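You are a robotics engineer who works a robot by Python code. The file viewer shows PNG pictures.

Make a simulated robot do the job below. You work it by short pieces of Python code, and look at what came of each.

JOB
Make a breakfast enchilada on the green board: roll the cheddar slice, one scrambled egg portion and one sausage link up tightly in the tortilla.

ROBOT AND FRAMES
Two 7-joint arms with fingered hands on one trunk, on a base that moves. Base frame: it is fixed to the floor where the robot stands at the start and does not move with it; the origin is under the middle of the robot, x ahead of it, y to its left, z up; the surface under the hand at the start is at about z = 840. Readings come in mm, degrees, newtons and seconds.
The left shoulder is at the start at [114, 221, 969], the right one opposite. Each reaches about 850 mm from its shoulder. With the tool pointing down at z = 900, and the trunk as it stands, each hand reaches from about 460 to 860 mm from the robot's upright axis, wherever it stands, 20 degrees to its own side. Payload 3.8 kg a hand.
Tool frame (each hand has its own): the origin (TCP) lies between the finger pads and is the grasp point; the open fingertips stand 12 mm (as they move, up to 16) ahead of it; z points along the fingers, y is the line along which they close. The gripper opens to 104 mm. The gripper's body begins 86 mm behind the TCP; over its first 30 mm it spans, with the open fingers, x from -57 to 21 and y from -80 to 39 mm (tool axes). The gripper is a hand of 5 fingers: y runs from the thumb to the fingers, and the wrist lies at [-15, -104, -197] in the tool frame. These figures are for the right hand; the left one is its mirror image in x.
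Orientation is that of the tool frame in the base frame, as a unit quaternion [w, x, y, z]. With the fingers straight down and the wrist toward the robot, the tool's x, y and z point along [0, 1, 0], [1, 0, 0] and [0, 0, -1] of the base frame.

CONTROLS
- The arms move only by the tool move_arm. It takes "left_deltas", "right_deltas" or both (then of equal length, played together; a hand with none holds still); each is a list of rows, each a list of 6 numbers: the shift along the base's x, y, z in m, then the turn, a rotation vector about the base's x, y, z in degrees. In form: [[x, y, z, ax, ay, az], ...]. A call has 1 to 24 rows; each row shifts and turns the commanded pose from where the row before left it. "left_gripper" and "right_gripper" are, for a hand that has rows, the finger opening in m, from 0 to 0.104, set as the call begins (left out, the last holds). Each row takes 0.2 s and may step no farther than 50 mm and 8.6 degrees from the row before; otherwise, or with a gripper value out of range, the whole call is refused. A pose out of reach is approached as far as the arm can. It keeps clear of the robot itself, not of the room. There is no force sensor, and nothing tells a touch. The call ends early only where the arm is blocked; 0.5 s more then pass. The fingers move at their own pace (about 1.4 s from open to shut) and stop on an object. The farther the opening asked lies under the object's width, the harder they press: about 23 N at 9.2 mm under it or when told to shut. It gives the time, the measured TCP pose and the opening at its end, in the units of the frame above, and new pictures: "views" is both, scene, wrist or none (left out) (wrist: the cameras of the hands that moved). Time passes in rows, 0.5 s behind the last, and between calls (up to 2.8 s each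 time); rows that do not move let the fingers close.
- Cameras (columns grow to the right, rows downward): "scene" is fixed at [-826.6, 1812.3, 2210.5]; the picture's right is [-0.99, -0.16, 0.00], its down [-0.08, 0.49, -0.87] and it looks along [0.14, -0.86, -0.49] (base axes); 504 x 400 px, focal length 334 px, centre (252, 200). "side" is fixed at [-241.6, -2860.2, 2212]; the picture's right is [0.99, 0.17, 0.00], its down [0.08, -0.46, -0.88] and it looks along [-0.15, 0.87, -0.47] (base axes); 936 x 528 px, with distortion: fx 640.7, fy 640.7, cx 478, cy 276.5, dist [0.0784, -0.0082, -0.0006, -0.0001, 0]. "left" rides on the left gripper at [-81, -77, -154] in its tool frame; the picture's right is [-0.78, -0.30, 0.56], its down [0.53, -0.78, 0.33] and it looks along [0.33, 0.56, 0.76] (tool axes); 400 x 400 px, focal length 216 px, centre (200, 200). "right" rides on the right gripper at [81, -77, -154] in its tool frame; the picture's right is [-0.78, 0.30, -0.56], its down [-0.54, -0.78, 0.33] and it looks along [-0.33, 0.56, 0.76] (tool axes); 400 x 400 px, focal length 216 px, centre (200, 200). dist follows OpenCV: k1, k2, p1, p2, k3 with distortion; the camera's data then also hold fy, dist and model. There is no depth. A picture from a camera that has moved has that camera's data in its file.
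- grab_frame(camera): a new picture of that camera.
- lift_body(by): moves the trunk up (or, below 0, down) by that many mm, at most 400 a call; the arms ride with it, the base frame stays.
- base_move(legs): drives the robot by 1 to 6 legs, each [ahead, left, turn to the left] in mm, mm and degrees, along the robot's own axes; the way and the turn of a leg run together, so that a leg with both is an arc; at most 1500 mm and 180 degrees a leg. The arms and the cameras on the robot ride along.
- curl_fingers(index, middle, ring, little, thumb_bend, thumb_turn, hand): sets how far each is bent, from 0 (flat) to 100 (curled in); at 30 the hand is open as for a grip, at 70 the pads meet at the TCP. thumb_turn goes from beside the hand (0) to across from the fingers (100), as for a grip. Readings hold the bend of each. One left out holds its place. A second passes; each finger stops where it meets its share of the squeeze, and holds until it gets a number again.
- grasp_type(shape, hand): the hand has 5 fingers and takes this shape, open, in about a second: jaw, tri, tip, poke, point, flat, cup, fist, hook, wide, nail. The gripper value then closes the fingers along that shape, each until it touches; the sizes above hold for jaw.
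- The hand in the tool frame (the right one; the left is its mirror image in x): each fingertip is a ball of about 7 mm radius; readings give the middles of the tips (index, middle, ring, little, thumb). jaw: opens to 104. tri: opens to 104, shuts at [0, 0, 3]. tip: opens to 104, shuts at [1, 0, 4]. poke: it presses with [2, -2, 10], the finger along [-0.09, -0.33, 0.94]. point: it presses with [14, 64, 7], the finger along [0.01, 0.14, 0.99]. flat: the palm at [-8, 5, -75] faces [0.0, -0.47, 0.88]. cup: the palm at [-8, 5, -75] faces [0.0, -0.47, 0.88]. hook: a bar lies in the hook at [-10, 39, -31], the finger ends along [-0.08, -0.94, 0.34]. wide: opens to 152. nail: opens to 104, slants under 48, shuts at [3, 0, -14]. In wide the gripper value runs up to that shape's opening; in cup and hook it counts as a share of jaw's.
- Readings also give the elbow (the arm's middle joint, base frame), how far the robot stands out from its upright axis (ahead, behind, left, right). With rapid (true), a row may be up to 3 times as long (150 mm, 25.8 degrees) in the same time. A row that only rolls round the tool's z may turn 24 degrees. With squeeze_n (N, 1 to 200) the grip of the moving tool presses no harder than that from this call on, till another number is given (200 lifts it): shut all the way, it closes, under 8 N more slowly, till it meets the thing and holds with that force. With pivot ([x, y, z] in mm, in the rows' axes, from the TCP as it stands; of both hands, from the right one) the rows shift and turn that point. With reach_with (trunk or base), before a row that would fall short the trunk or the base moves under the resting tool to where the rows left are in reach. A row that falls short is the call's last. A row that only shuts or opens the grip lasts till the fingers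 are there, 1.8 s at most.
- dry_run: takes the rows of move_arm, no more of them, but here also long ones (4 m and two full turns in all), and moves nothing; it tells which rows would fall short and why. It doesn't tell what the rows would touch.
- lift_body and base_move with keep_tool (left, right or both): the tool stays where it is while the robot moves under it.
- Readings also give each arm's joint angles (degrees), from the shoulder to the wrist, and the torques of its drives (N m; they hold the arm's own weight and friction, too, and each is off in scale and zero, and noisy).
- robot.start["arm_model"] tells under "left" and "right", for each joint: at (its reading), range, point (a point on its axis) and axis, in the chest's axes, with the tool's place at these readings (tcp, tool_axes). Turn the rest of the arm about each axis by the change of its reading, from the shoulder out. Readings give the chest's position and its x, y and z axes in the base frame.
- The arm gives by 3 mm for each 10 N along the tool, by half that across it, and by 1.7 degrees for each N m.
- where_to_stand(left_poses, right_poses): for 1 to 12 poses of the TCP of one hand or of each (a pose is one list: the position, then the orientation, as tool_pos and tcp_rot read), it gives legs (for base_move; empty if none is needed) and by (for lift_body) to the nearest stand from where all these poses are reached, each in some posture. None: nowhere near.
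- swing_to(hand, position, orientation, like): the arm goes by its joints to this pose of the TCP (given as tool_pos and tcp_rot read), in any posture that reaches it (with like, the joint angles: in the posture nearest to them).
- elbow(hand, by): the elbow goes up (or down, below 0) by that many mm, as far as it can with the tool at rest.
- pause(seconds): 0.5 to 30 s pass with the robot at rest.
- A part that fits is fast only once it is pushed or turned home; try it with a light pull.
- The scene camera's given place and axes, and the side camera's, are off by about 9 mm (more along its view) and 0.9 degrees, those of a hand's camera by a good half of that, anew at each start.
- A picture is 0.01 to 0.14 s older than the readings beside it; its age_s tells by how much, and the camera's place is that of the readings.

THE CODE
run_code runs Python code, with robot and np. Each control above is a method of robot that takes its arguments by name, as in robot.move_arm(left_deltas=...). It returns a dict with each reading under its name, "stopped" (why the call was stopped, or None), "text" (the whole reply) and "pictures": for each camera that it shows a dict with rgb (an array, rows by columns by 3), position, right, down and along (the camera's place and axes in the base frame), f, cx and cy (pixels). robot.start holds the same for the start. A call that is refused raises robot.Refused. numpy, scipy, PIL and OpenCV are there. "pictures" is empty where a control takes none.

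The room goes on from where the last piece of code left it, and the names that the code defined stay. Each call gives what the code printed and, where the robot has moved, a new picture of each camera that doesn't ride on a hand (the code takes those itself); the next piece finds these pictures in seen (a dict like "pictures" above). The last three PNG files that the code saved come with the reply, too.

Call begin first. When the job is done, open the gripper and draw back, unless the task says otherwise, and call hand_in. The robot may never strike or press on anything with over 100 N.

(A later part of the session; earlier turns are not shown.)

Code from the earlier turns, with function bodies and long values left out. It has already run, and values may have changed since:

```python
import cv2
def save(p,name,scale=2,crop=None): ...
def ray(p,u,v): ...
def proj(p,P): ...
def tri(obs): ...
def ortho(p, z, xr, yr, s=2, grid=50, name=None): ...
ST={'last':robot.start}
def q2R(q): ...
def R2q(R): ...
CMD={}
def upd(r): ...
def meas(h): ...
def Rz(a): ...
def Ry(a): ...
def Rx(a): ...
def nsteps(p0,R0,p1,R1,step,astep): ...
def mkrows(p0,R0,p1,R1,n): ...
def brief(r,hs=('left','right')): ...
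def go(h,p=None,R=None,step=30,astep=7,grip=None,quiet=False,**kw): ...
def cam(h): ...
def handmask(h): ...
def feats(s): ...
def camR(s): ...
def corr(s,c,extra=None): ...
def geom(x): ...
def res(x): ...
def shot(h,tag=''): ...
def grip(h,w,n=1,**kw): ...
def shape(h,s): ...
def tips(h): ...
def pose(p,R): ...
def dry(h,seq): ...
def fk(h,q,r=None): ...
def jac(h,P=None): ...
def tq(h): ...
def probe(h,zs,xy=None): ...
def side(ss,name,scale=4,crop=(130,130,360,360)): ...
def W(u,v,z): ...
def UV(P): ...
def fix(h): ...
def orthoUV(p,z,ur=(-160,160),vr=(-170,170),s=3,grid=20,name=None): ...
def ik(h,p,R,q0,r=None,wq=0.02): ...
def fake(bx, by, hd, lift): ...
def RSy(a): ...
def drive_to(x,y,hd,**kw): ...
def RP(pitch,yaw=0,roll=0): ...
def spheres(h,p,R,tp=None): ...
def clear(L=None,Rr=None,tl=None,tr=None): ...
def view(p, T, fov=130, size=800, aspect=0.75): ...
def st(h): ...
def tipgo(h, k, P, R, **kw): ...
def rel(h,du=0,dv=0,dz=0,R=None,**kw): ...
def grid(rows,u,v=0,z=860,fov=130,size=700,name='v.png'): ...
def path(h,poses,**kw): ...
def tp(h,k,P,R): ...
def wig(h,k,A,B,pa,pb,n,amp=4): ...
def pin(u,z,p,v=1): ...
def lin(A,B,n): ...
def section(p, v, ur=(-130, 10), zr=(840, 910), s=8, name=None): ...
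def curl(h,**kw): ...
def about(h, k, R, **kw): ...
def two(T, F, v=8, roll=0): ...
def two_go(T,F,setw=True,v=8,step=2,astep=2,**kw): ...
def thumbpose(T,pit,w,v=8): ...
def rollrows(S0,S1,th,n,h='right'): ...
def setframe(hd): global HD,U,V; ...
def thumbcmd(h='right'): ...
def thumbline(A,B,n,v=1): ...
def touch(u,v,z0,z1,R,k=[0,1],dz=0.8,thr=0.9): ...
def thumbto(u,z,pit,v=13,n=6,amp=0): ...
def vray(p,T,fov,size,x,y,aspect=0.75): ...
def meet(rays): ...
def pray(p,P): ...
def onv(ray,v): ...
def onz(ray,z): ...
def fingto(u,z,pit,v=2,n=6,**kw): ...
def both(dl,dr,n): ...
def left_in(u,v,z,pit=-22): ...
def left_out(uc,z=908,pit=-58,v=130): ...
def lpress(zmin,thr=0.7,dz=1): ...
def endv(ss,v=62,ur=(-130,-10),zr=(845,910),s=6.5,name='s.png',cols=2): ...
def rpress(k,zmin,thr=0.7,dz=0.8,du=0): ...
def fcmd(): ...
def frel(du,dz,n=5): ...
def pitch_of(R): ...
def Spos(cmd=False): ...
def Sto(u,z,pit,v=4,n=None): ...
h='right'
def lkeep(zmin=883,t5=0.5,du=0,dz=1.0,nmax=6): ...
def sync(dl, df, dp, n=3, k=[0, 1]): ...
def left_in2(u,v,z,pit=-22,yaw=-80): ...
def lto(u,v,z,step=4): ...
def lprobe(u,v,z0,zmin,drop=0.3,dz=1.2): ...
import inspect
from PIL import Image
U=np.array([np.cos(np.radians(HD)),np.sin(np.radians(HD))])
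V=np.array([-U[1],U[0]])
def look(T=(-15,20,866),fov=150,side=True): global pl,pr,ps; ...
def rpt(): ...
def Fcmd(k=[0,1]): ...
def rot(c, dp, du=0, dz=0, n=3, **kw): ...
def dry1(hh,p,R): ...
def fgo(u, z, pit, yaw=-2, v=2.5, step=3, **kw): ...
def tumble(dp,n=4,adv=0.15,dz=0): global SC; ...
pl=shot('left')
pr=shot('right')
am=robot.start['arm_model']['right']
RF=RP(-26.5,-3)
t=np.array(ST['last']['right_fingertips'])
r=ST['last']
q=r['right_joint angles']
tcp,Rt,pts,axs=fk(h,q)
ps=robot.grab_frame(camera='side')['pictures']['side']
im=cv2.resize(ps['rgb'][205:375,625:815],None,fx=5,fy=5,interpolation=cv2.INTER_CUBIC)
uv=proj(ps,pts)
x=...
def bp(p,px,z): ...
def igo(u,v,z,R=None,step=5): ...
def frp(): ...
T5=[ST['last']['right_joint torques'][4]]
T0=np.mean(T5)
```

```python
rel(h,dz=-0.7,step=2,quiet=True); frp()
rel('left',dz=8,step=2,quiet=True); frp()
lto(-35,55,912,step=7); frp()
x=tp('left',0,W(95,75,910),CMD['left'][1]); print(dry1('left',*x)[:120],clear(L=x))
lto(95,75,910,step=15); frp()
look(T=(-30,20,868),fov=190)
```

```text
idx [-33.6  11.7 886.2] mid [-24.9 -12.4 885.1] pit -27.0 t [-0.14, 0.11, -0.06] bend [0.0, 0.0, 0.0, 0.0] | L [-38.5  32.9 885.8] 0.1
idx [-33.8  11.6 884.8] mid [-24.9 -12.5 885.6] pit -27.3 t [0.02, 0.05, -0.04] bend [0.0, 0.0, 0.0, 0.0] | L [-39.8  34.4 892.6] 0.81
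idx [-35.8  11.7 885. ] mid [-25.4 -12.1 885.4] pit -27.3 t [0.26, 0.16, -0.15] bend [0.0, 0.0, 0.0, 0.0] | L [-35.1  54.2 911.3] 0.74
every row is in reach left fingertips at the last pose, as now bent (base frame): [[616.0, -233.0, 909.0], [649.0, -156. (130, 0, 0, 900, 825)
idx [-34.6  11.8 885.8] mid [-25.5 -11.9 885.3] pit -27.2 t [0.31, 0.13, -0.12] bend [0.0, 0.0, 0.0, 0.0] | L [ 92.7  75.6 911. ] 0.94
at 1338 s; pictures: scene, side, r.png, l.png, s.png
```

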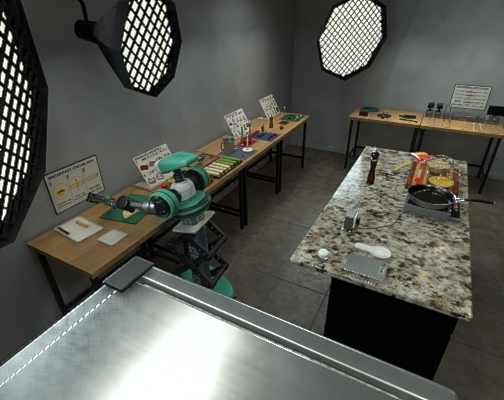

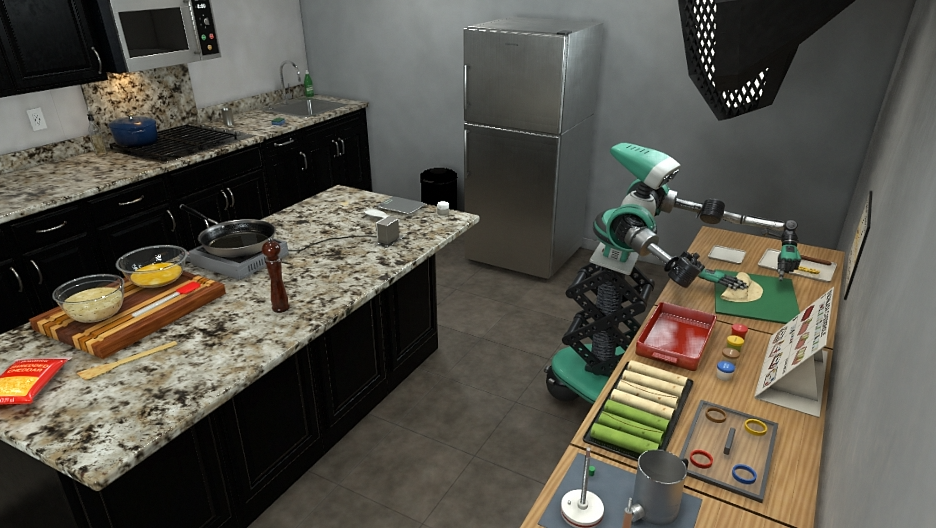

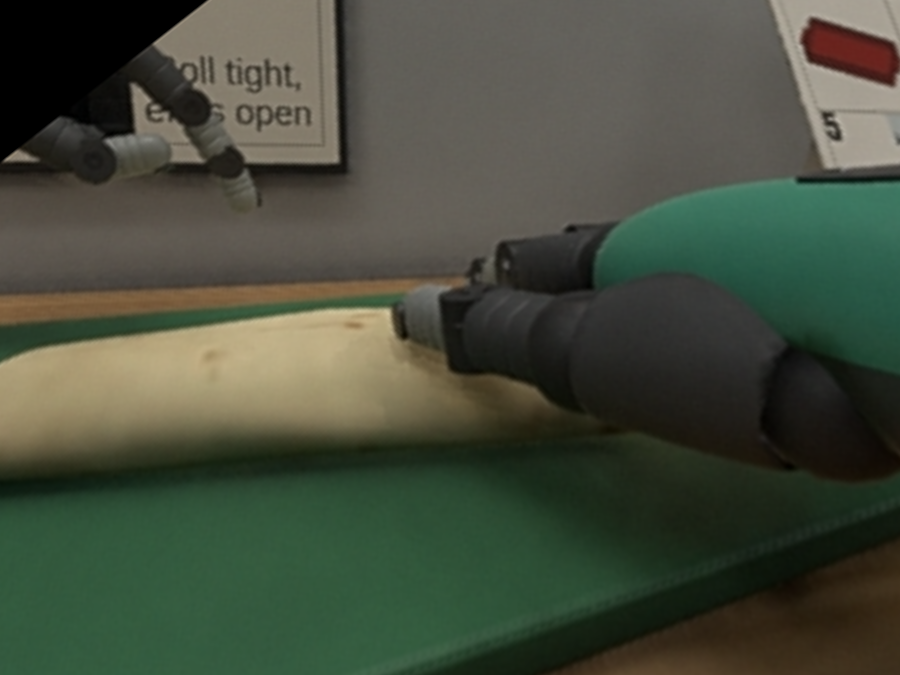

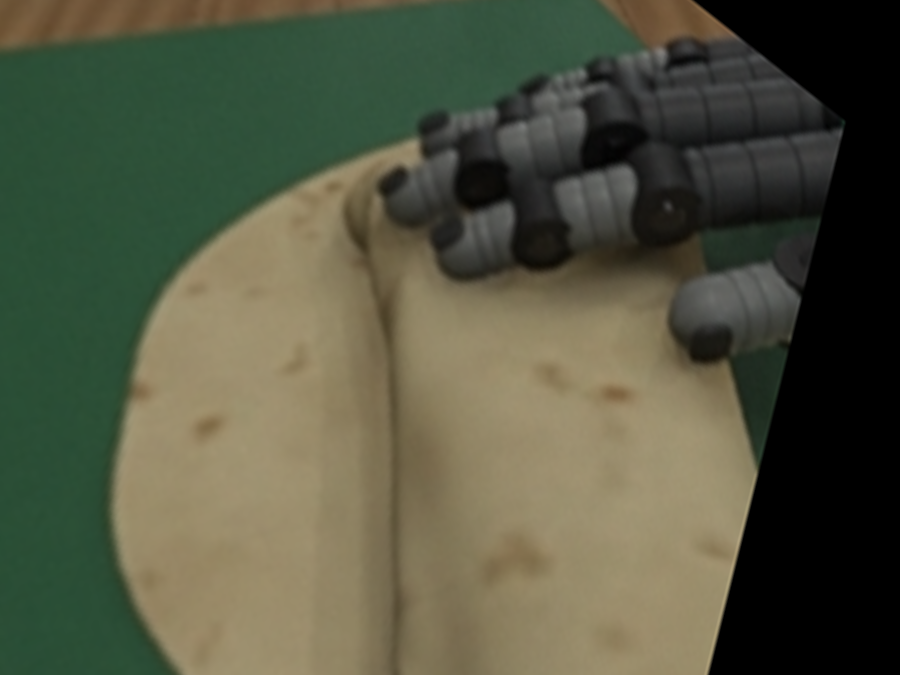

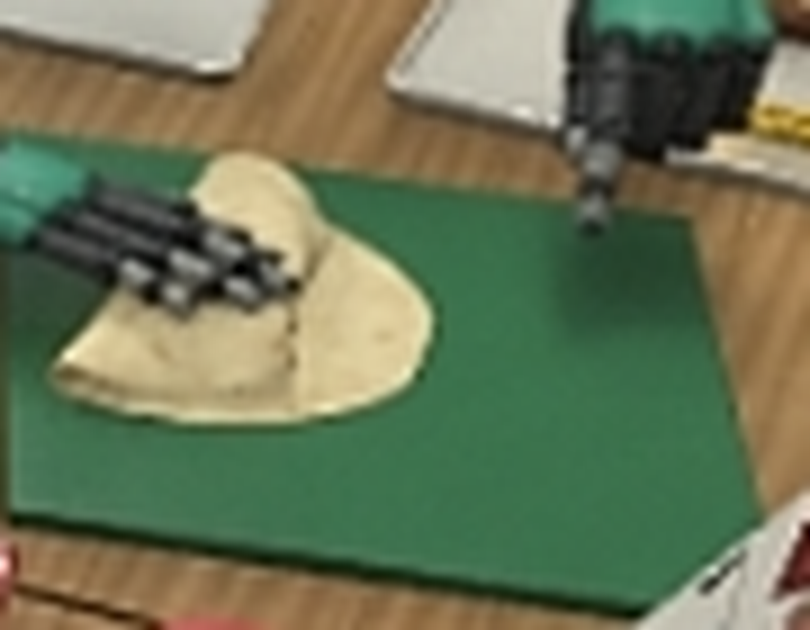

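```python
RD_=np.array([np.cos(np.radians(-3)),np.sin(np.radians(-3))])
def rollstep(n,ds=4,tgt=1.15,lim=2.0):
    for i in range(n):
        d=ST['last']['right_joint torques'][4]-T0
        dz=float(np.clip(0.5*(d-tgt)/0.22,-lim,lim))
        rel(h,du=ds*RD_[0],dv=ds*RD_[1],dz=dz,step=2.5,quiet=True)
        r=ST['last']; q=r['right_joint torques']
        print(np.round(UV(tips(h))[0],1),'cmdz',round(Fcmd(0)[2],1),'d5',round(q[4]-T0,2),q[5:],round(pitch_of(meas(h)[1]),1))
        if r['stopped'] or q[4]-T0>4: break
def look2(T=(-20,20,866),fov=190):
    global pr,pl,ps
    pl=shot('left'); pr=shot('right')
    Image.fromarray(view(pl,W(*T),fov=fov,size=900)).save('l.png')
    orthoUV(pl,856,ur=(-110,90),vr=(-150,170),s=2.8,name='a.png')
    ps=robot.grab_frame(camera='side')['pictures']['side']
    Image.fromarray(ps['rgb'][255:325,715:805]).resize((810,630),Image.LANCZOS).save('s.png')
rollstep(4)
look2()
```

```text
[-29.5  11.8 883.8] cmdz 880.4 d5 1.38 [0.24, -0.19] -27.2
[-28.6   9.7 883.4] cmdz 880.9 d5 1.18 [-0.08, -0.16] -27.1
[-24.3  11.7 886. ] cmdz 882.4 d5 0.85 [0.08, -0.09] -27.1
[-19.4  10.2 884.2] cmdz 880.5 d5 0.81 [-0.02, -0.14] -26.9
at 1341 s; pictures: scene, side, l.png, a.png, s.png
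```

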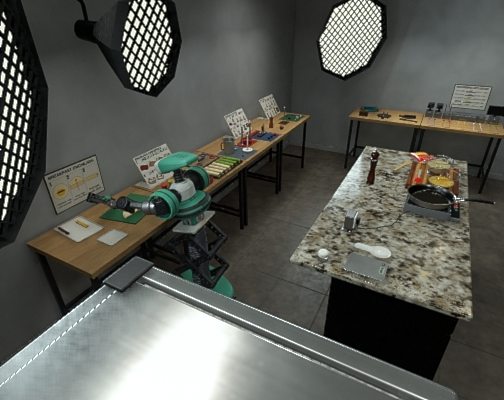

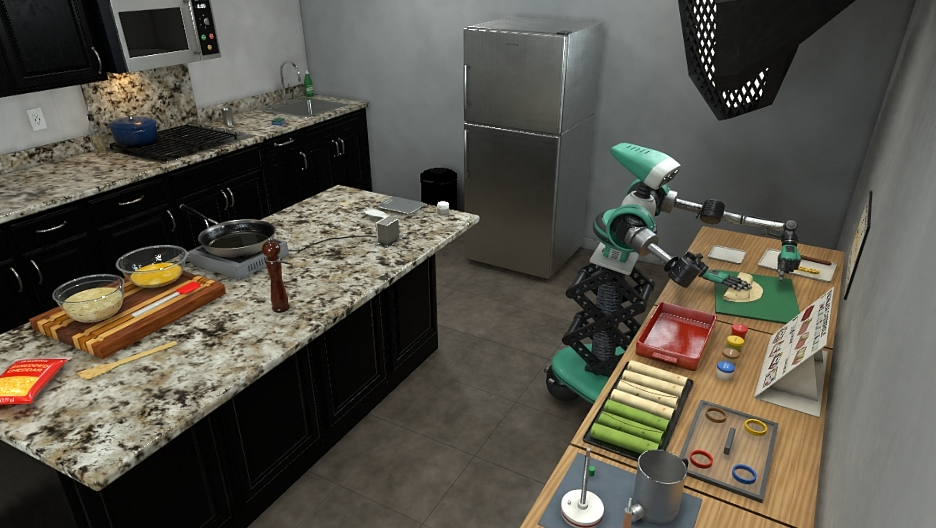

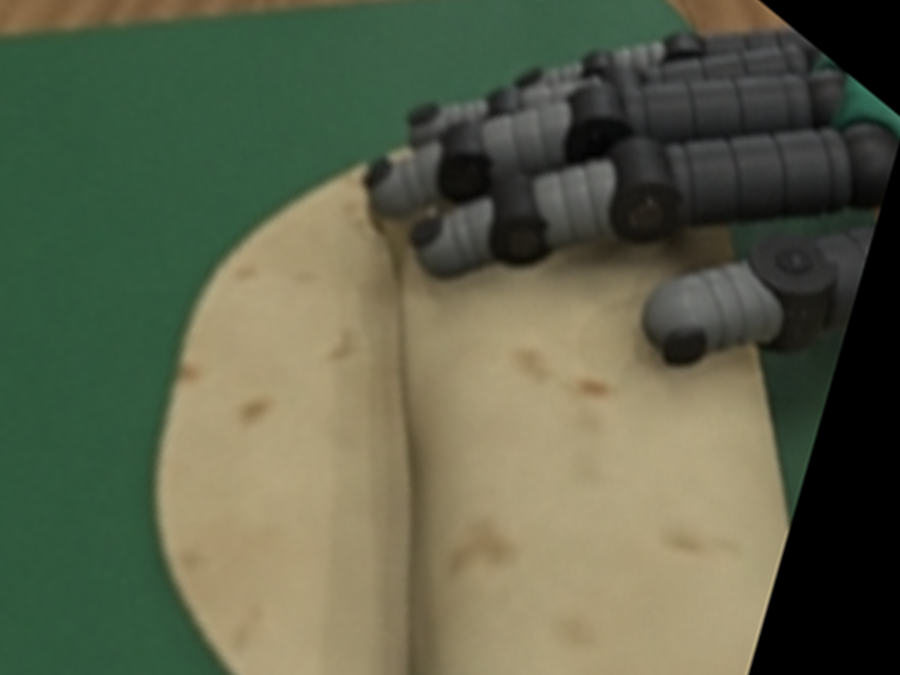

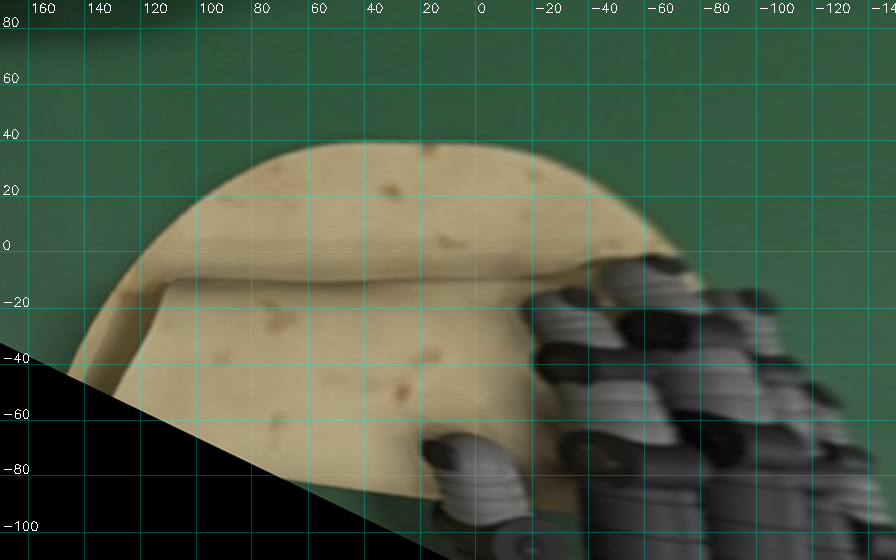

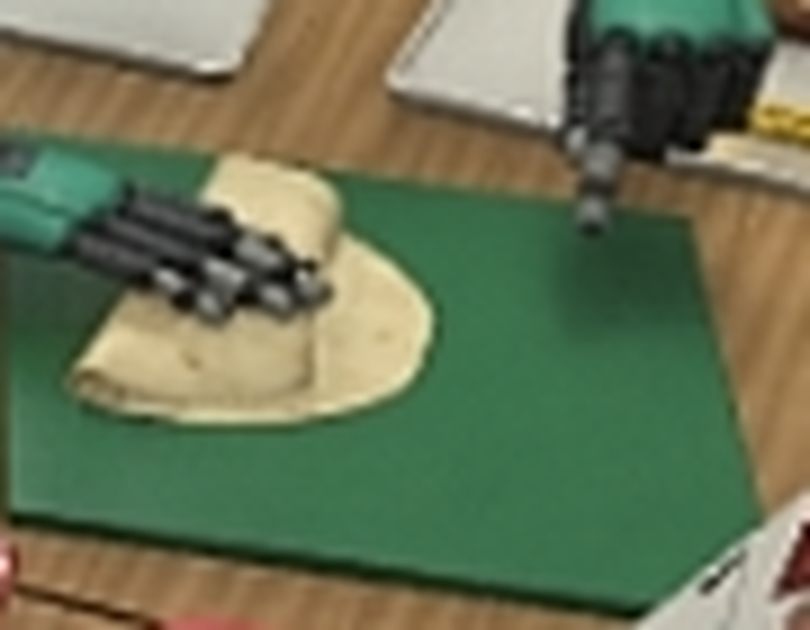

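```python
rollstep(6)
look2()
```

```text
[-16.5  11.3 883.8] cmdz 881.0 d5 1.06 [-0.05, -0.12] -27.2
[-12.5  12.1 883.5] cmdz 879.8 d5 1.17 [-0.09, -0.17] -27.2
[ -7.   10.5 883.7] cmdz 879.9 d5 1.11 [-0.33, -0.14] -27.1
[ -5.5  11.2 882.7] cmdz 880.9 d5 1.08 [-0.33, -0.18] -27.1
[ -1.1  10.2 883. ] cmdz 880.0 d5 1.21 [-0.26, -0.17] -27.3
[  5.2   9.9 884.6] cmdz 880.8 d5 1.52 [0.0, -0.15] -27.4
at 1347 s; pictures: scene, side, l.png, a.png, s.png
```

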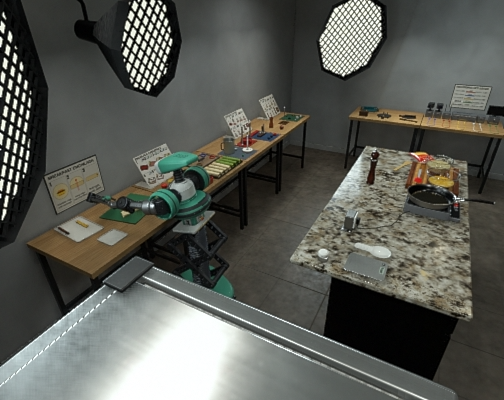

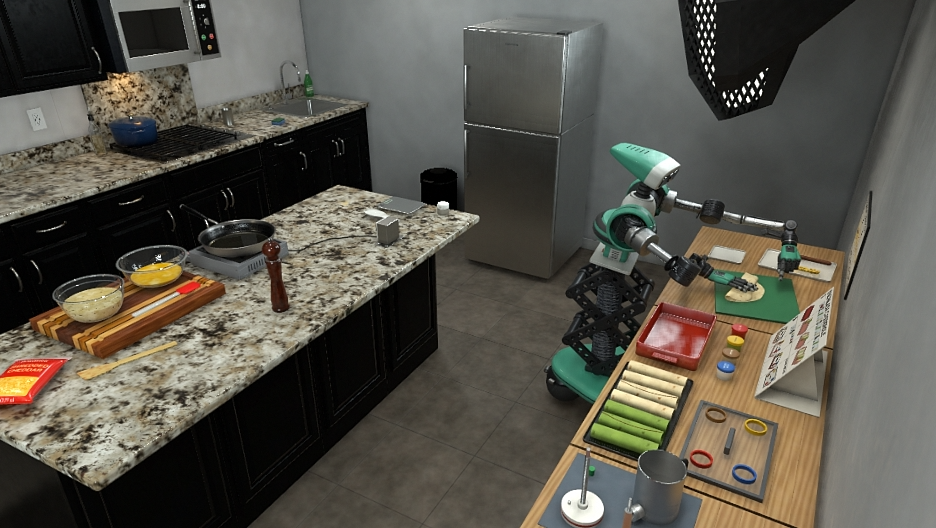

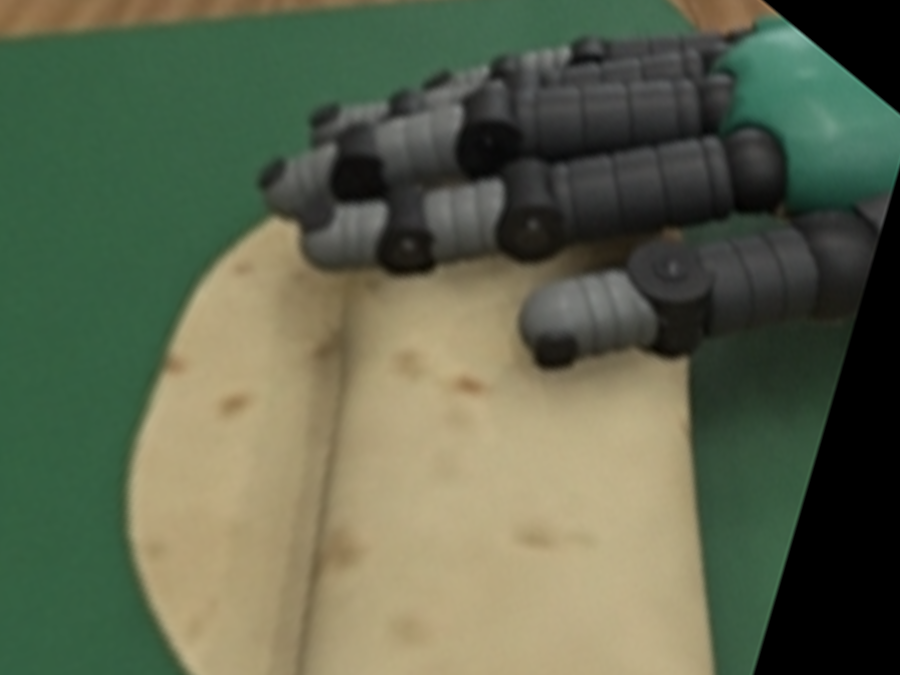

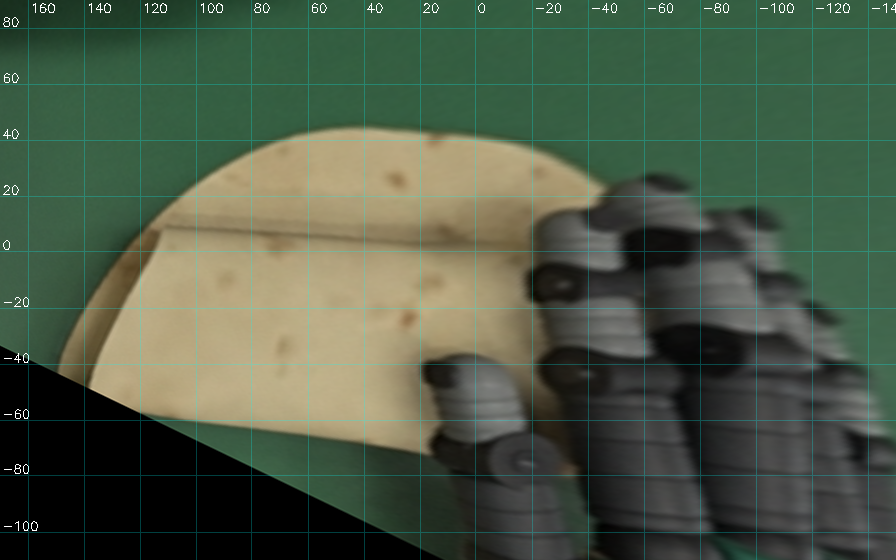

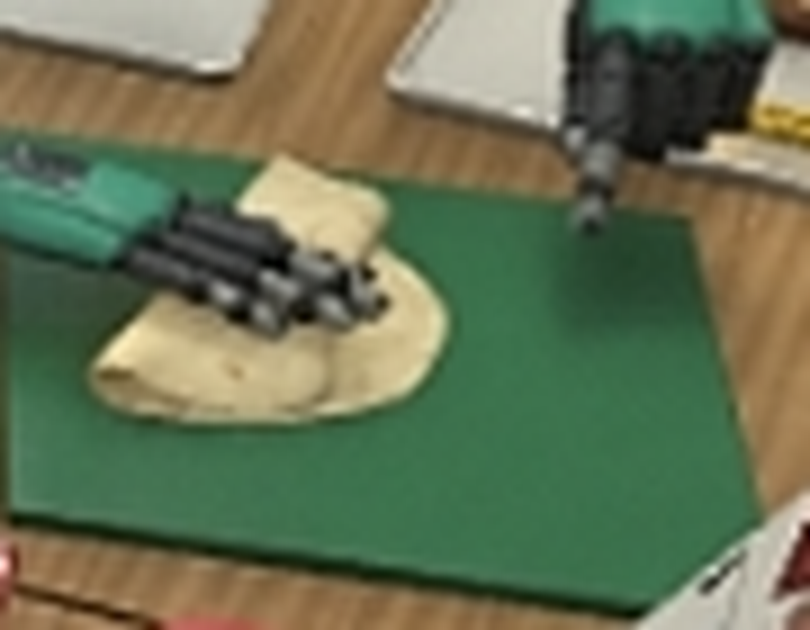

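```python
RD_=np.array([np.cos(np.radians(-4)),np.sin(np.radians(-4))])
rollstep(6,tgt=1.1)
look2(T=(-10,20,866))
```

```text
[  7.1  12.9 881.7] cmdz 881.2 d5 0.81 [-0.37, -0.11] -26.9
[ 12.2  10.9 884.7] cmdz 881.0 d5 1.08 [-0.67, -0.12] -26.9
[ 14.5  10.  882.9] cmdz 880.1 d5 0.8 [-0.48, -0.11] -26.8
[ 19.6   9.9 881.8] cmdz 879.7 d5 0.71 [-0.36, -0.15] -26.7
[ 24.5   9.2 883.3] cmdz 878.8 d5 0.85 [-0.48, -0.15] -26.9
[ 26.3   8.4 882.3] cmdz 878.2 d5 1.1 [-0.27, -0.2] -27.0
at 1353 s; pictures: scene, side, l.png, a.png, s.png
```

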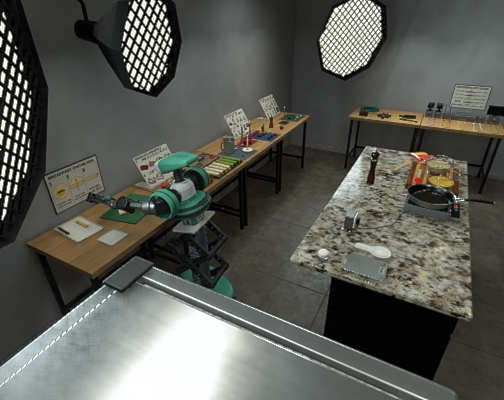

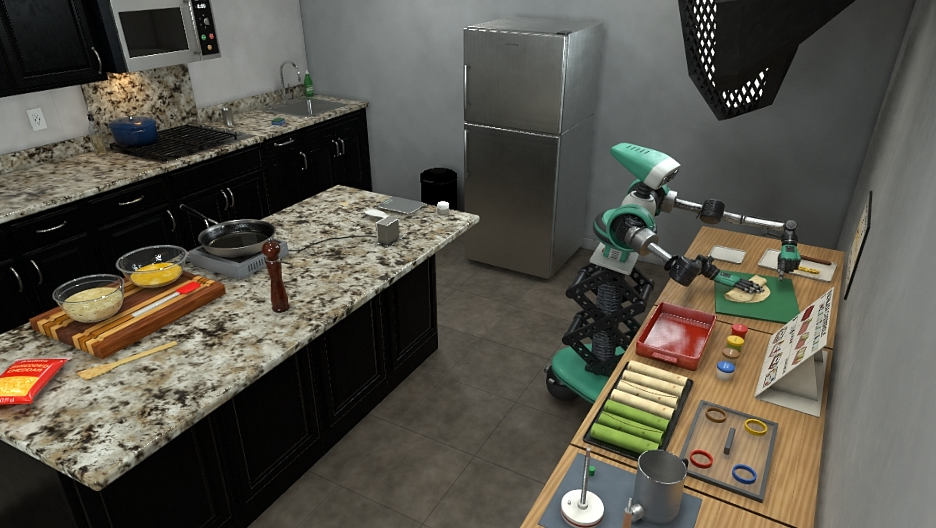

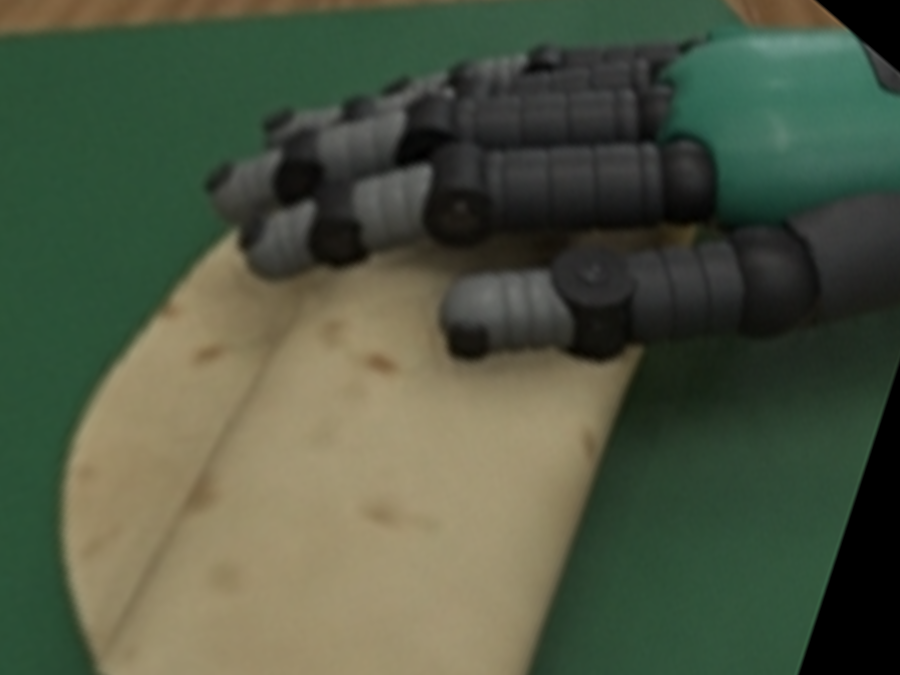

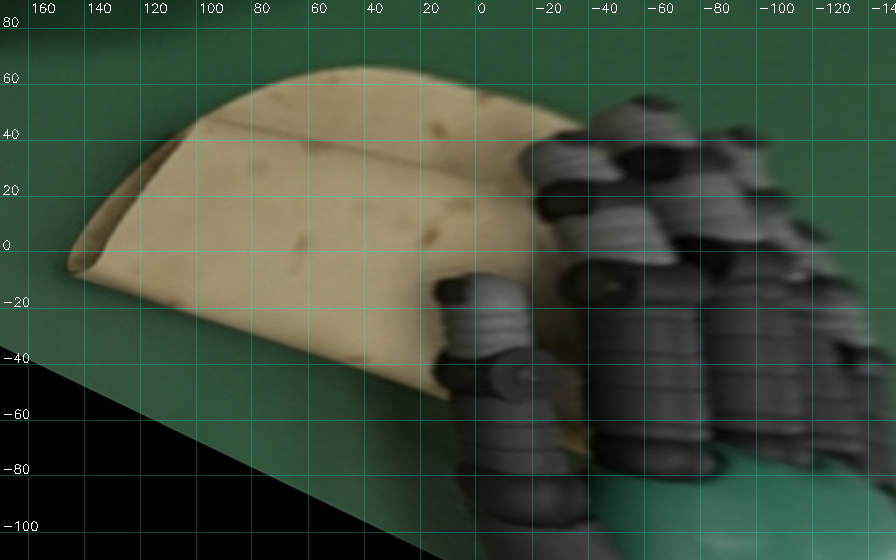

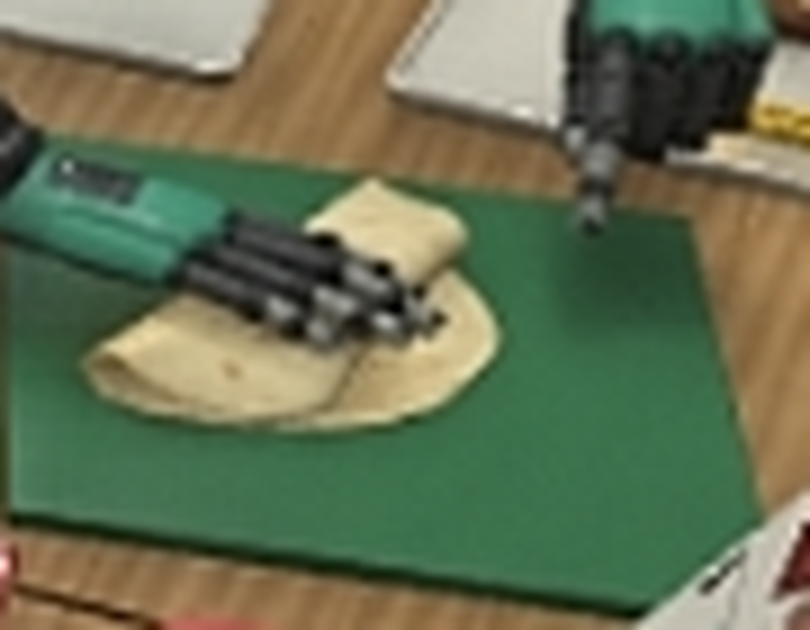

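```python
def yawrot(c,dy,n=6,du=0,dv=0):
    p0,R0=CMD[h]; pm,_=meas(h); C=W(c[0],c[1],0)-(pm-p0); ps_=[]
    for i in range(1,n+1):
        Q=Rz(dy*i/n); ps_.append((C+Q.apply(p0-C)+np.r_[U*du+V*dv,0]*i/n,Q*R0))
    return ps_
ps_=yawrot((-8,10),13,n=9); print(dry1(h,*ps_[-1])[:100],clear(Rr=ps_[-1]))
path(h,ps_); frp()
look2(T=(-10,20,866))
```

```text
every row is in reach right fingertips at the last pose, as now bent (base frame): [[534.0, -270.0,  (78, 0, 0, 900, 823)
idx [ 27.6  18.  881.5] mid [ 42.7  -1.8 882.1] pit -26.5 t [0.24, -0.42, -0.28] bend [1.0, 0.0, 0.0, 0.0] | L [ 94.1  76.9 910.6] 0.98
at 1355 s; pictures: scene, side, l.png, a.png, s.png
```

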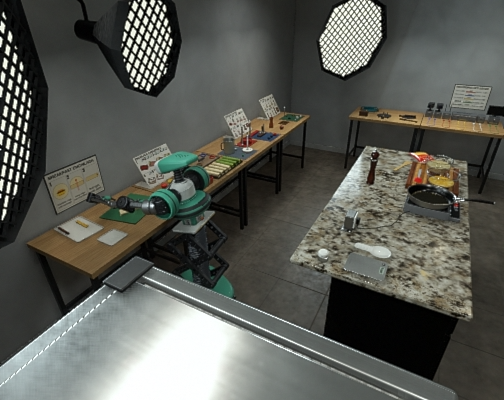

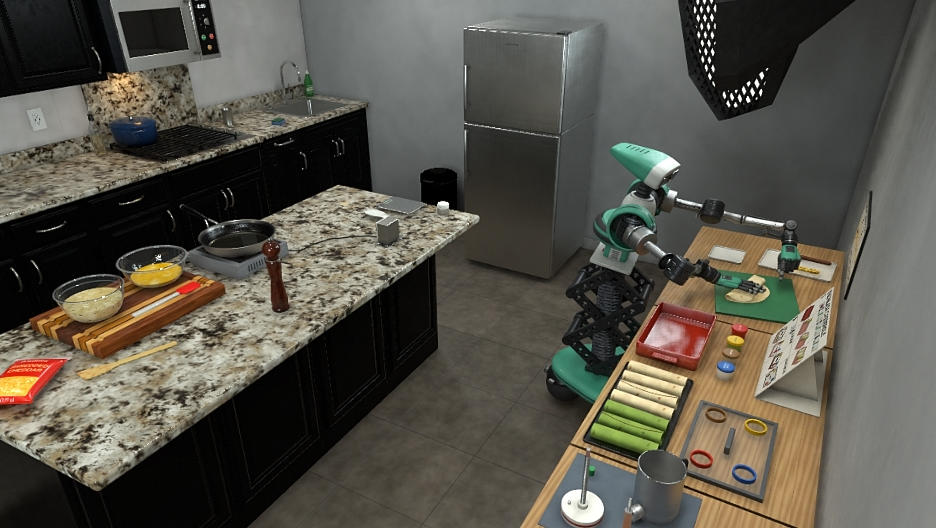

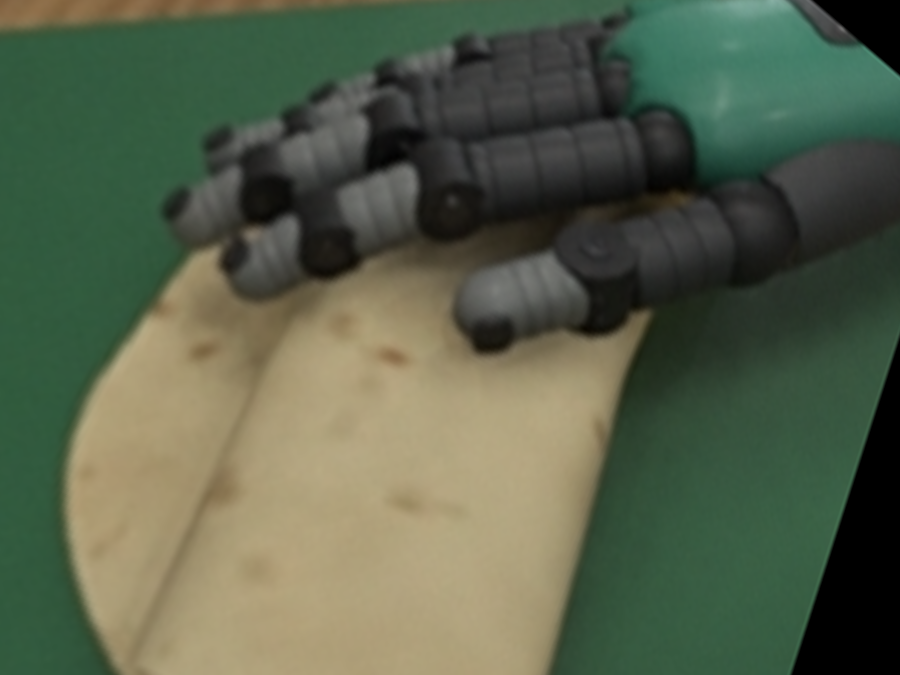

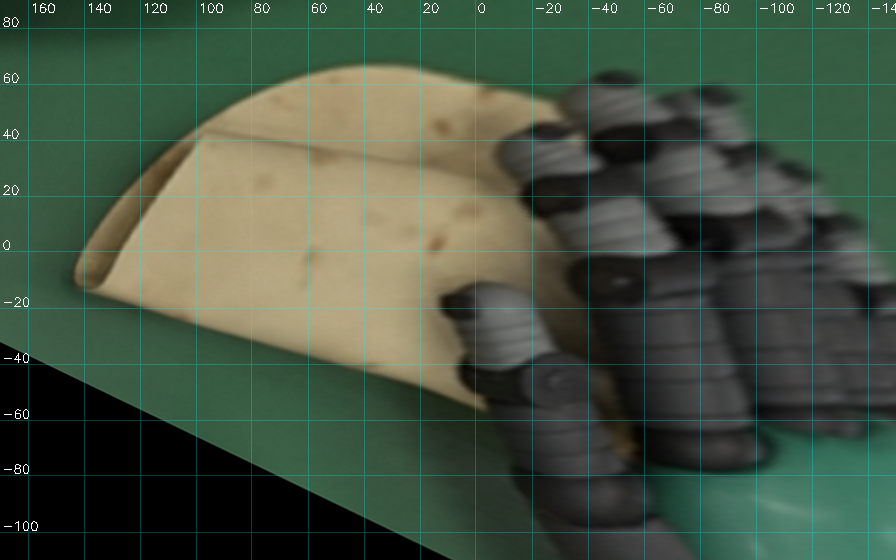

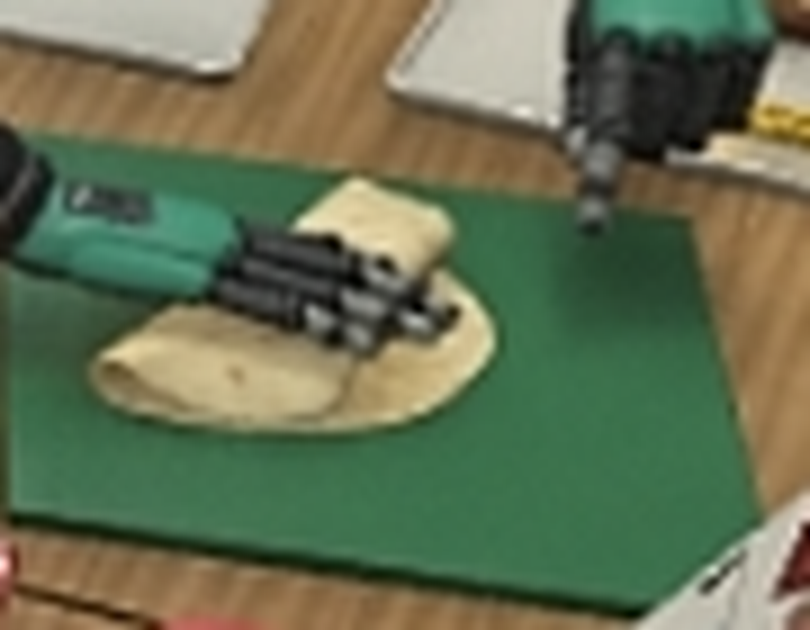

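```python
print(np.round(UV(tips(h)),1).tolist())
Rl=CMD['left'][1]
for P in ((40,65,910),(15,50,903),(14,42,895),(14,42,885)):
    print(P,clear(L=tp('left',0,W(*P),Rl)))
lto(40,65,910,step=12); lto(15,50,903,step=8); frp()
P=lprobe(14,42,894,880,drop=0.45,dz=1.5)
frp()
look2(T=(-5,20,866))
```

```text
[[27.6, 18.0, 881.5], [42.7, -1.8, 882.1], [38.2, -24.6, 883.9], [16.6, -50.6, 882.2], [-18.9, 36.3, 885.2]]
(40, 65, 910) (42, 0, 0, 900, 823)
(15, 50, 903) (22, 0, 1, 893, 823)
(14, 42, 895) (12, 0, 1, 885, 823)
(14, 42, 885) (10, 0, 1, 875, 823)
idx [ 28.3  16.1 882.6] mid [ 43.4  -3.8 883.2] pit -26.4 t [0.09, -0.44, -0.21] bend [1.0, 0.0, 0.0, 0.0] | L [ 18.3  50.4 904.6] 0.9
14 [(14.3, 892.2, 0.01), (15.4, 891.1, 0.04), (13.0, 889.0, 0.07), (13.9, 889.2, 0.13), (14.4, 887.4, 0.29), (14.8, 887.4, 0.59)]
idx [ 27.8  16.2 882.6] mid [ 42.9  -3.6 883.2] pit -26.5 t [0.23, -0.51, -0.22] bend [1.0, 0.0, 0.0, 0.0] | L [ 14.8  39.6 887.4] 0.28
at 1364 s; pictures: scene, side, l.png, a.png, s.png
```

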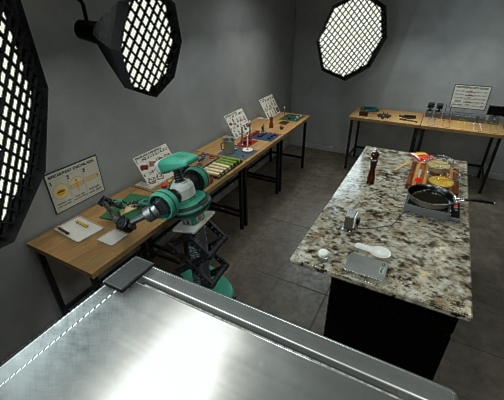

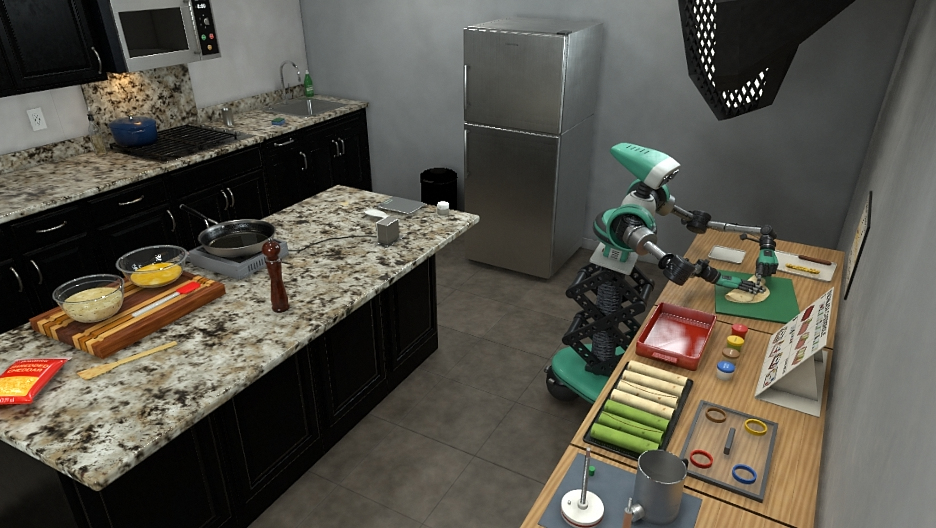

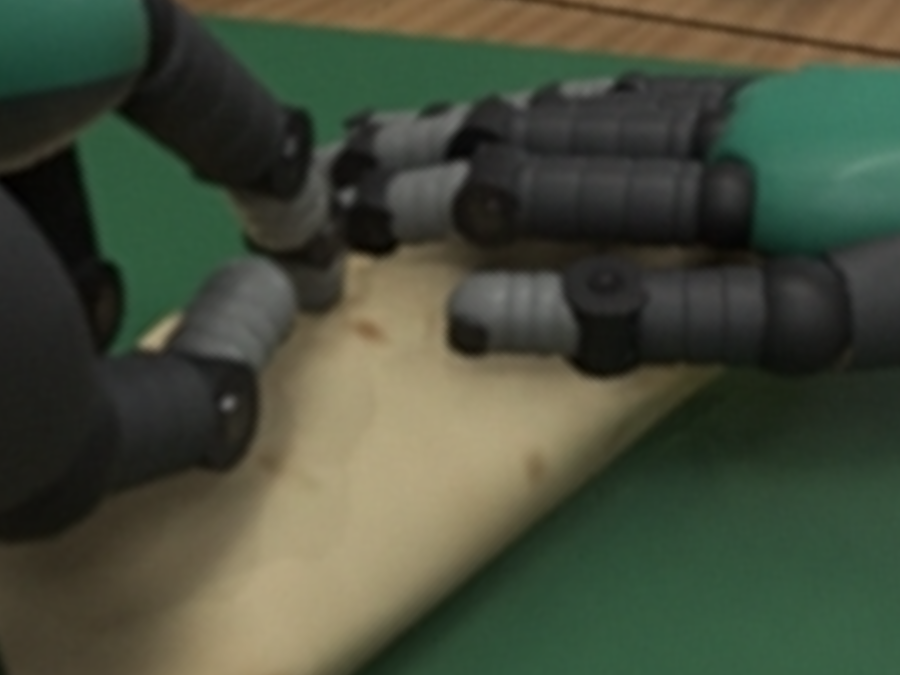

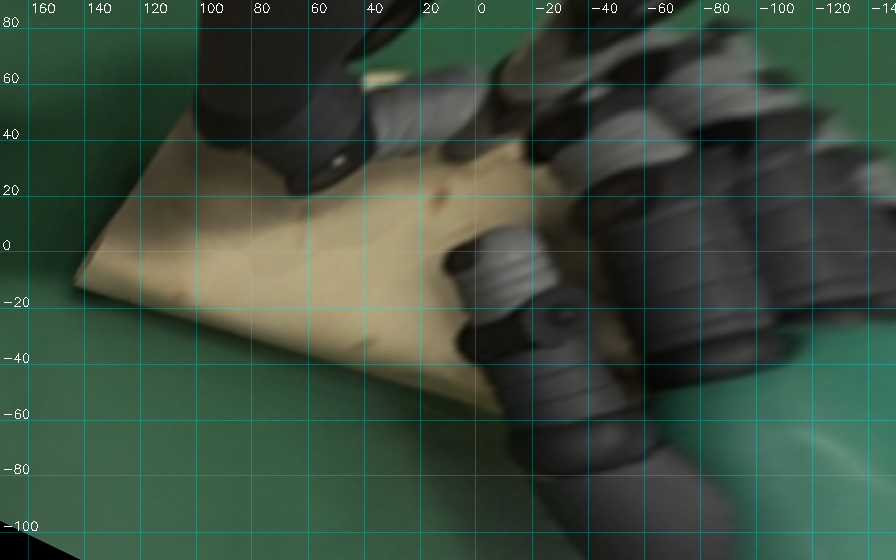

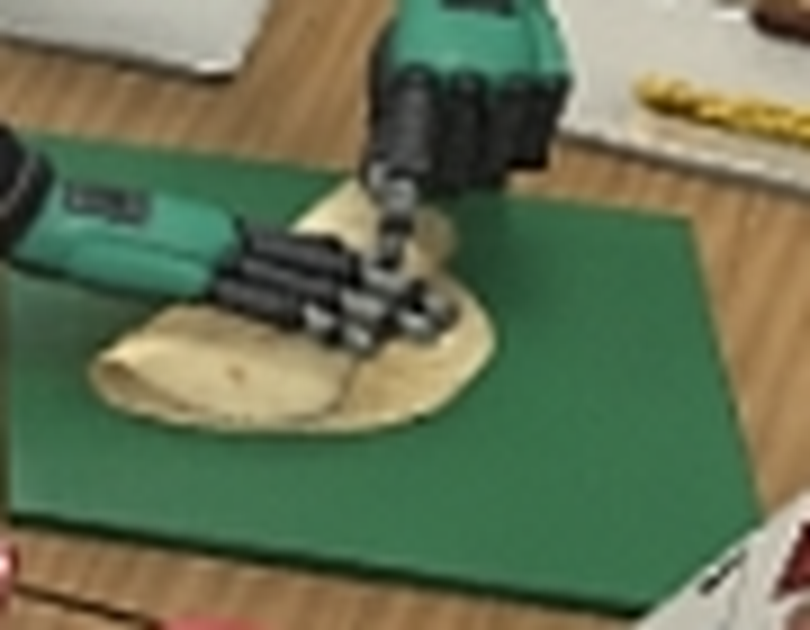

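```python
rel(h,dz=8,step=2,quiet=True); frp()
rel(h,dz=30,du=-20,dv=-15,step=8,quiet=True); frp()
tg1=(W(-90,-50,900),RP(-15,0)); tg2=(W(-30,-110,900),RP(25,-5))
print(clear(Rr=tg1),clear(Rr=tg2)); t=np.array(ST['last']['right_fingertips']); print(np.round(UV(tg2[0]+tg2[1].apply(t))))
tg2=(W(-30,-110,945),RP(25,-5))
go(h,*tg1,step=15,astep=4,quiet=True); go(h,*tg2,step=15,astep=4,quiet=True); frp()
pr=shot('right'); print(UV(pr['position']))
orthoUV(pr,866,ur=(-120,90),vr=(-160,170),s=2.8,name='a.png')
Image.fromarray(pr['rgb']).resize((900,900),Image.LANCZOS).save('r.png')
ps=robot.grab_frame(camera='side')['pictures']['side']
Image.fromarray(ps['rgb'][255:325,715:805]).resize((810,630),Image.LANCZOS).save('s.png')
```

```text
idx [ 29.1  15.5 886.3] mid [ 44.2  -4.4 887. ] pit -26.1 t [-1.08, -0.28, 0.07] bend [1.0, 0.0, 0.0, 0.0] | L [ 16.1  40.3 885.6] 0.34
idx [  9.3   2.1 915.5] mid [ 24.4 -17.8 916. ] pit -26.1 t [-0.98, -0.31, -0.04] bend [1.0, 0.0, 0.0, 0.0] | L [ 16.4  39.5 886.2] 0.39
(71, 4, 32, 874, 921) (101, 0, 32, 874, 864)
[[  68. -108.  882.]
 [  73. -131.  874.]
 [  68. -152.  882.]
 [  49. -172.  901.]
 [  43.  -74.  920.]]
idx [  71.5 -105.8  925.7] mid [  77.2 -128.5  917.3] pit 25.0 t [-0.35, 0.26, 0.01] bend [1.0, 0.0, 0.0, 0.0] | L [ 16.6  39.4 885.7] 0.32
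[ -30.58423426  -24.69268132 1119.3568532 ]
at 1371 s; pictures: scene, side, a.png, r.png, s.png
```

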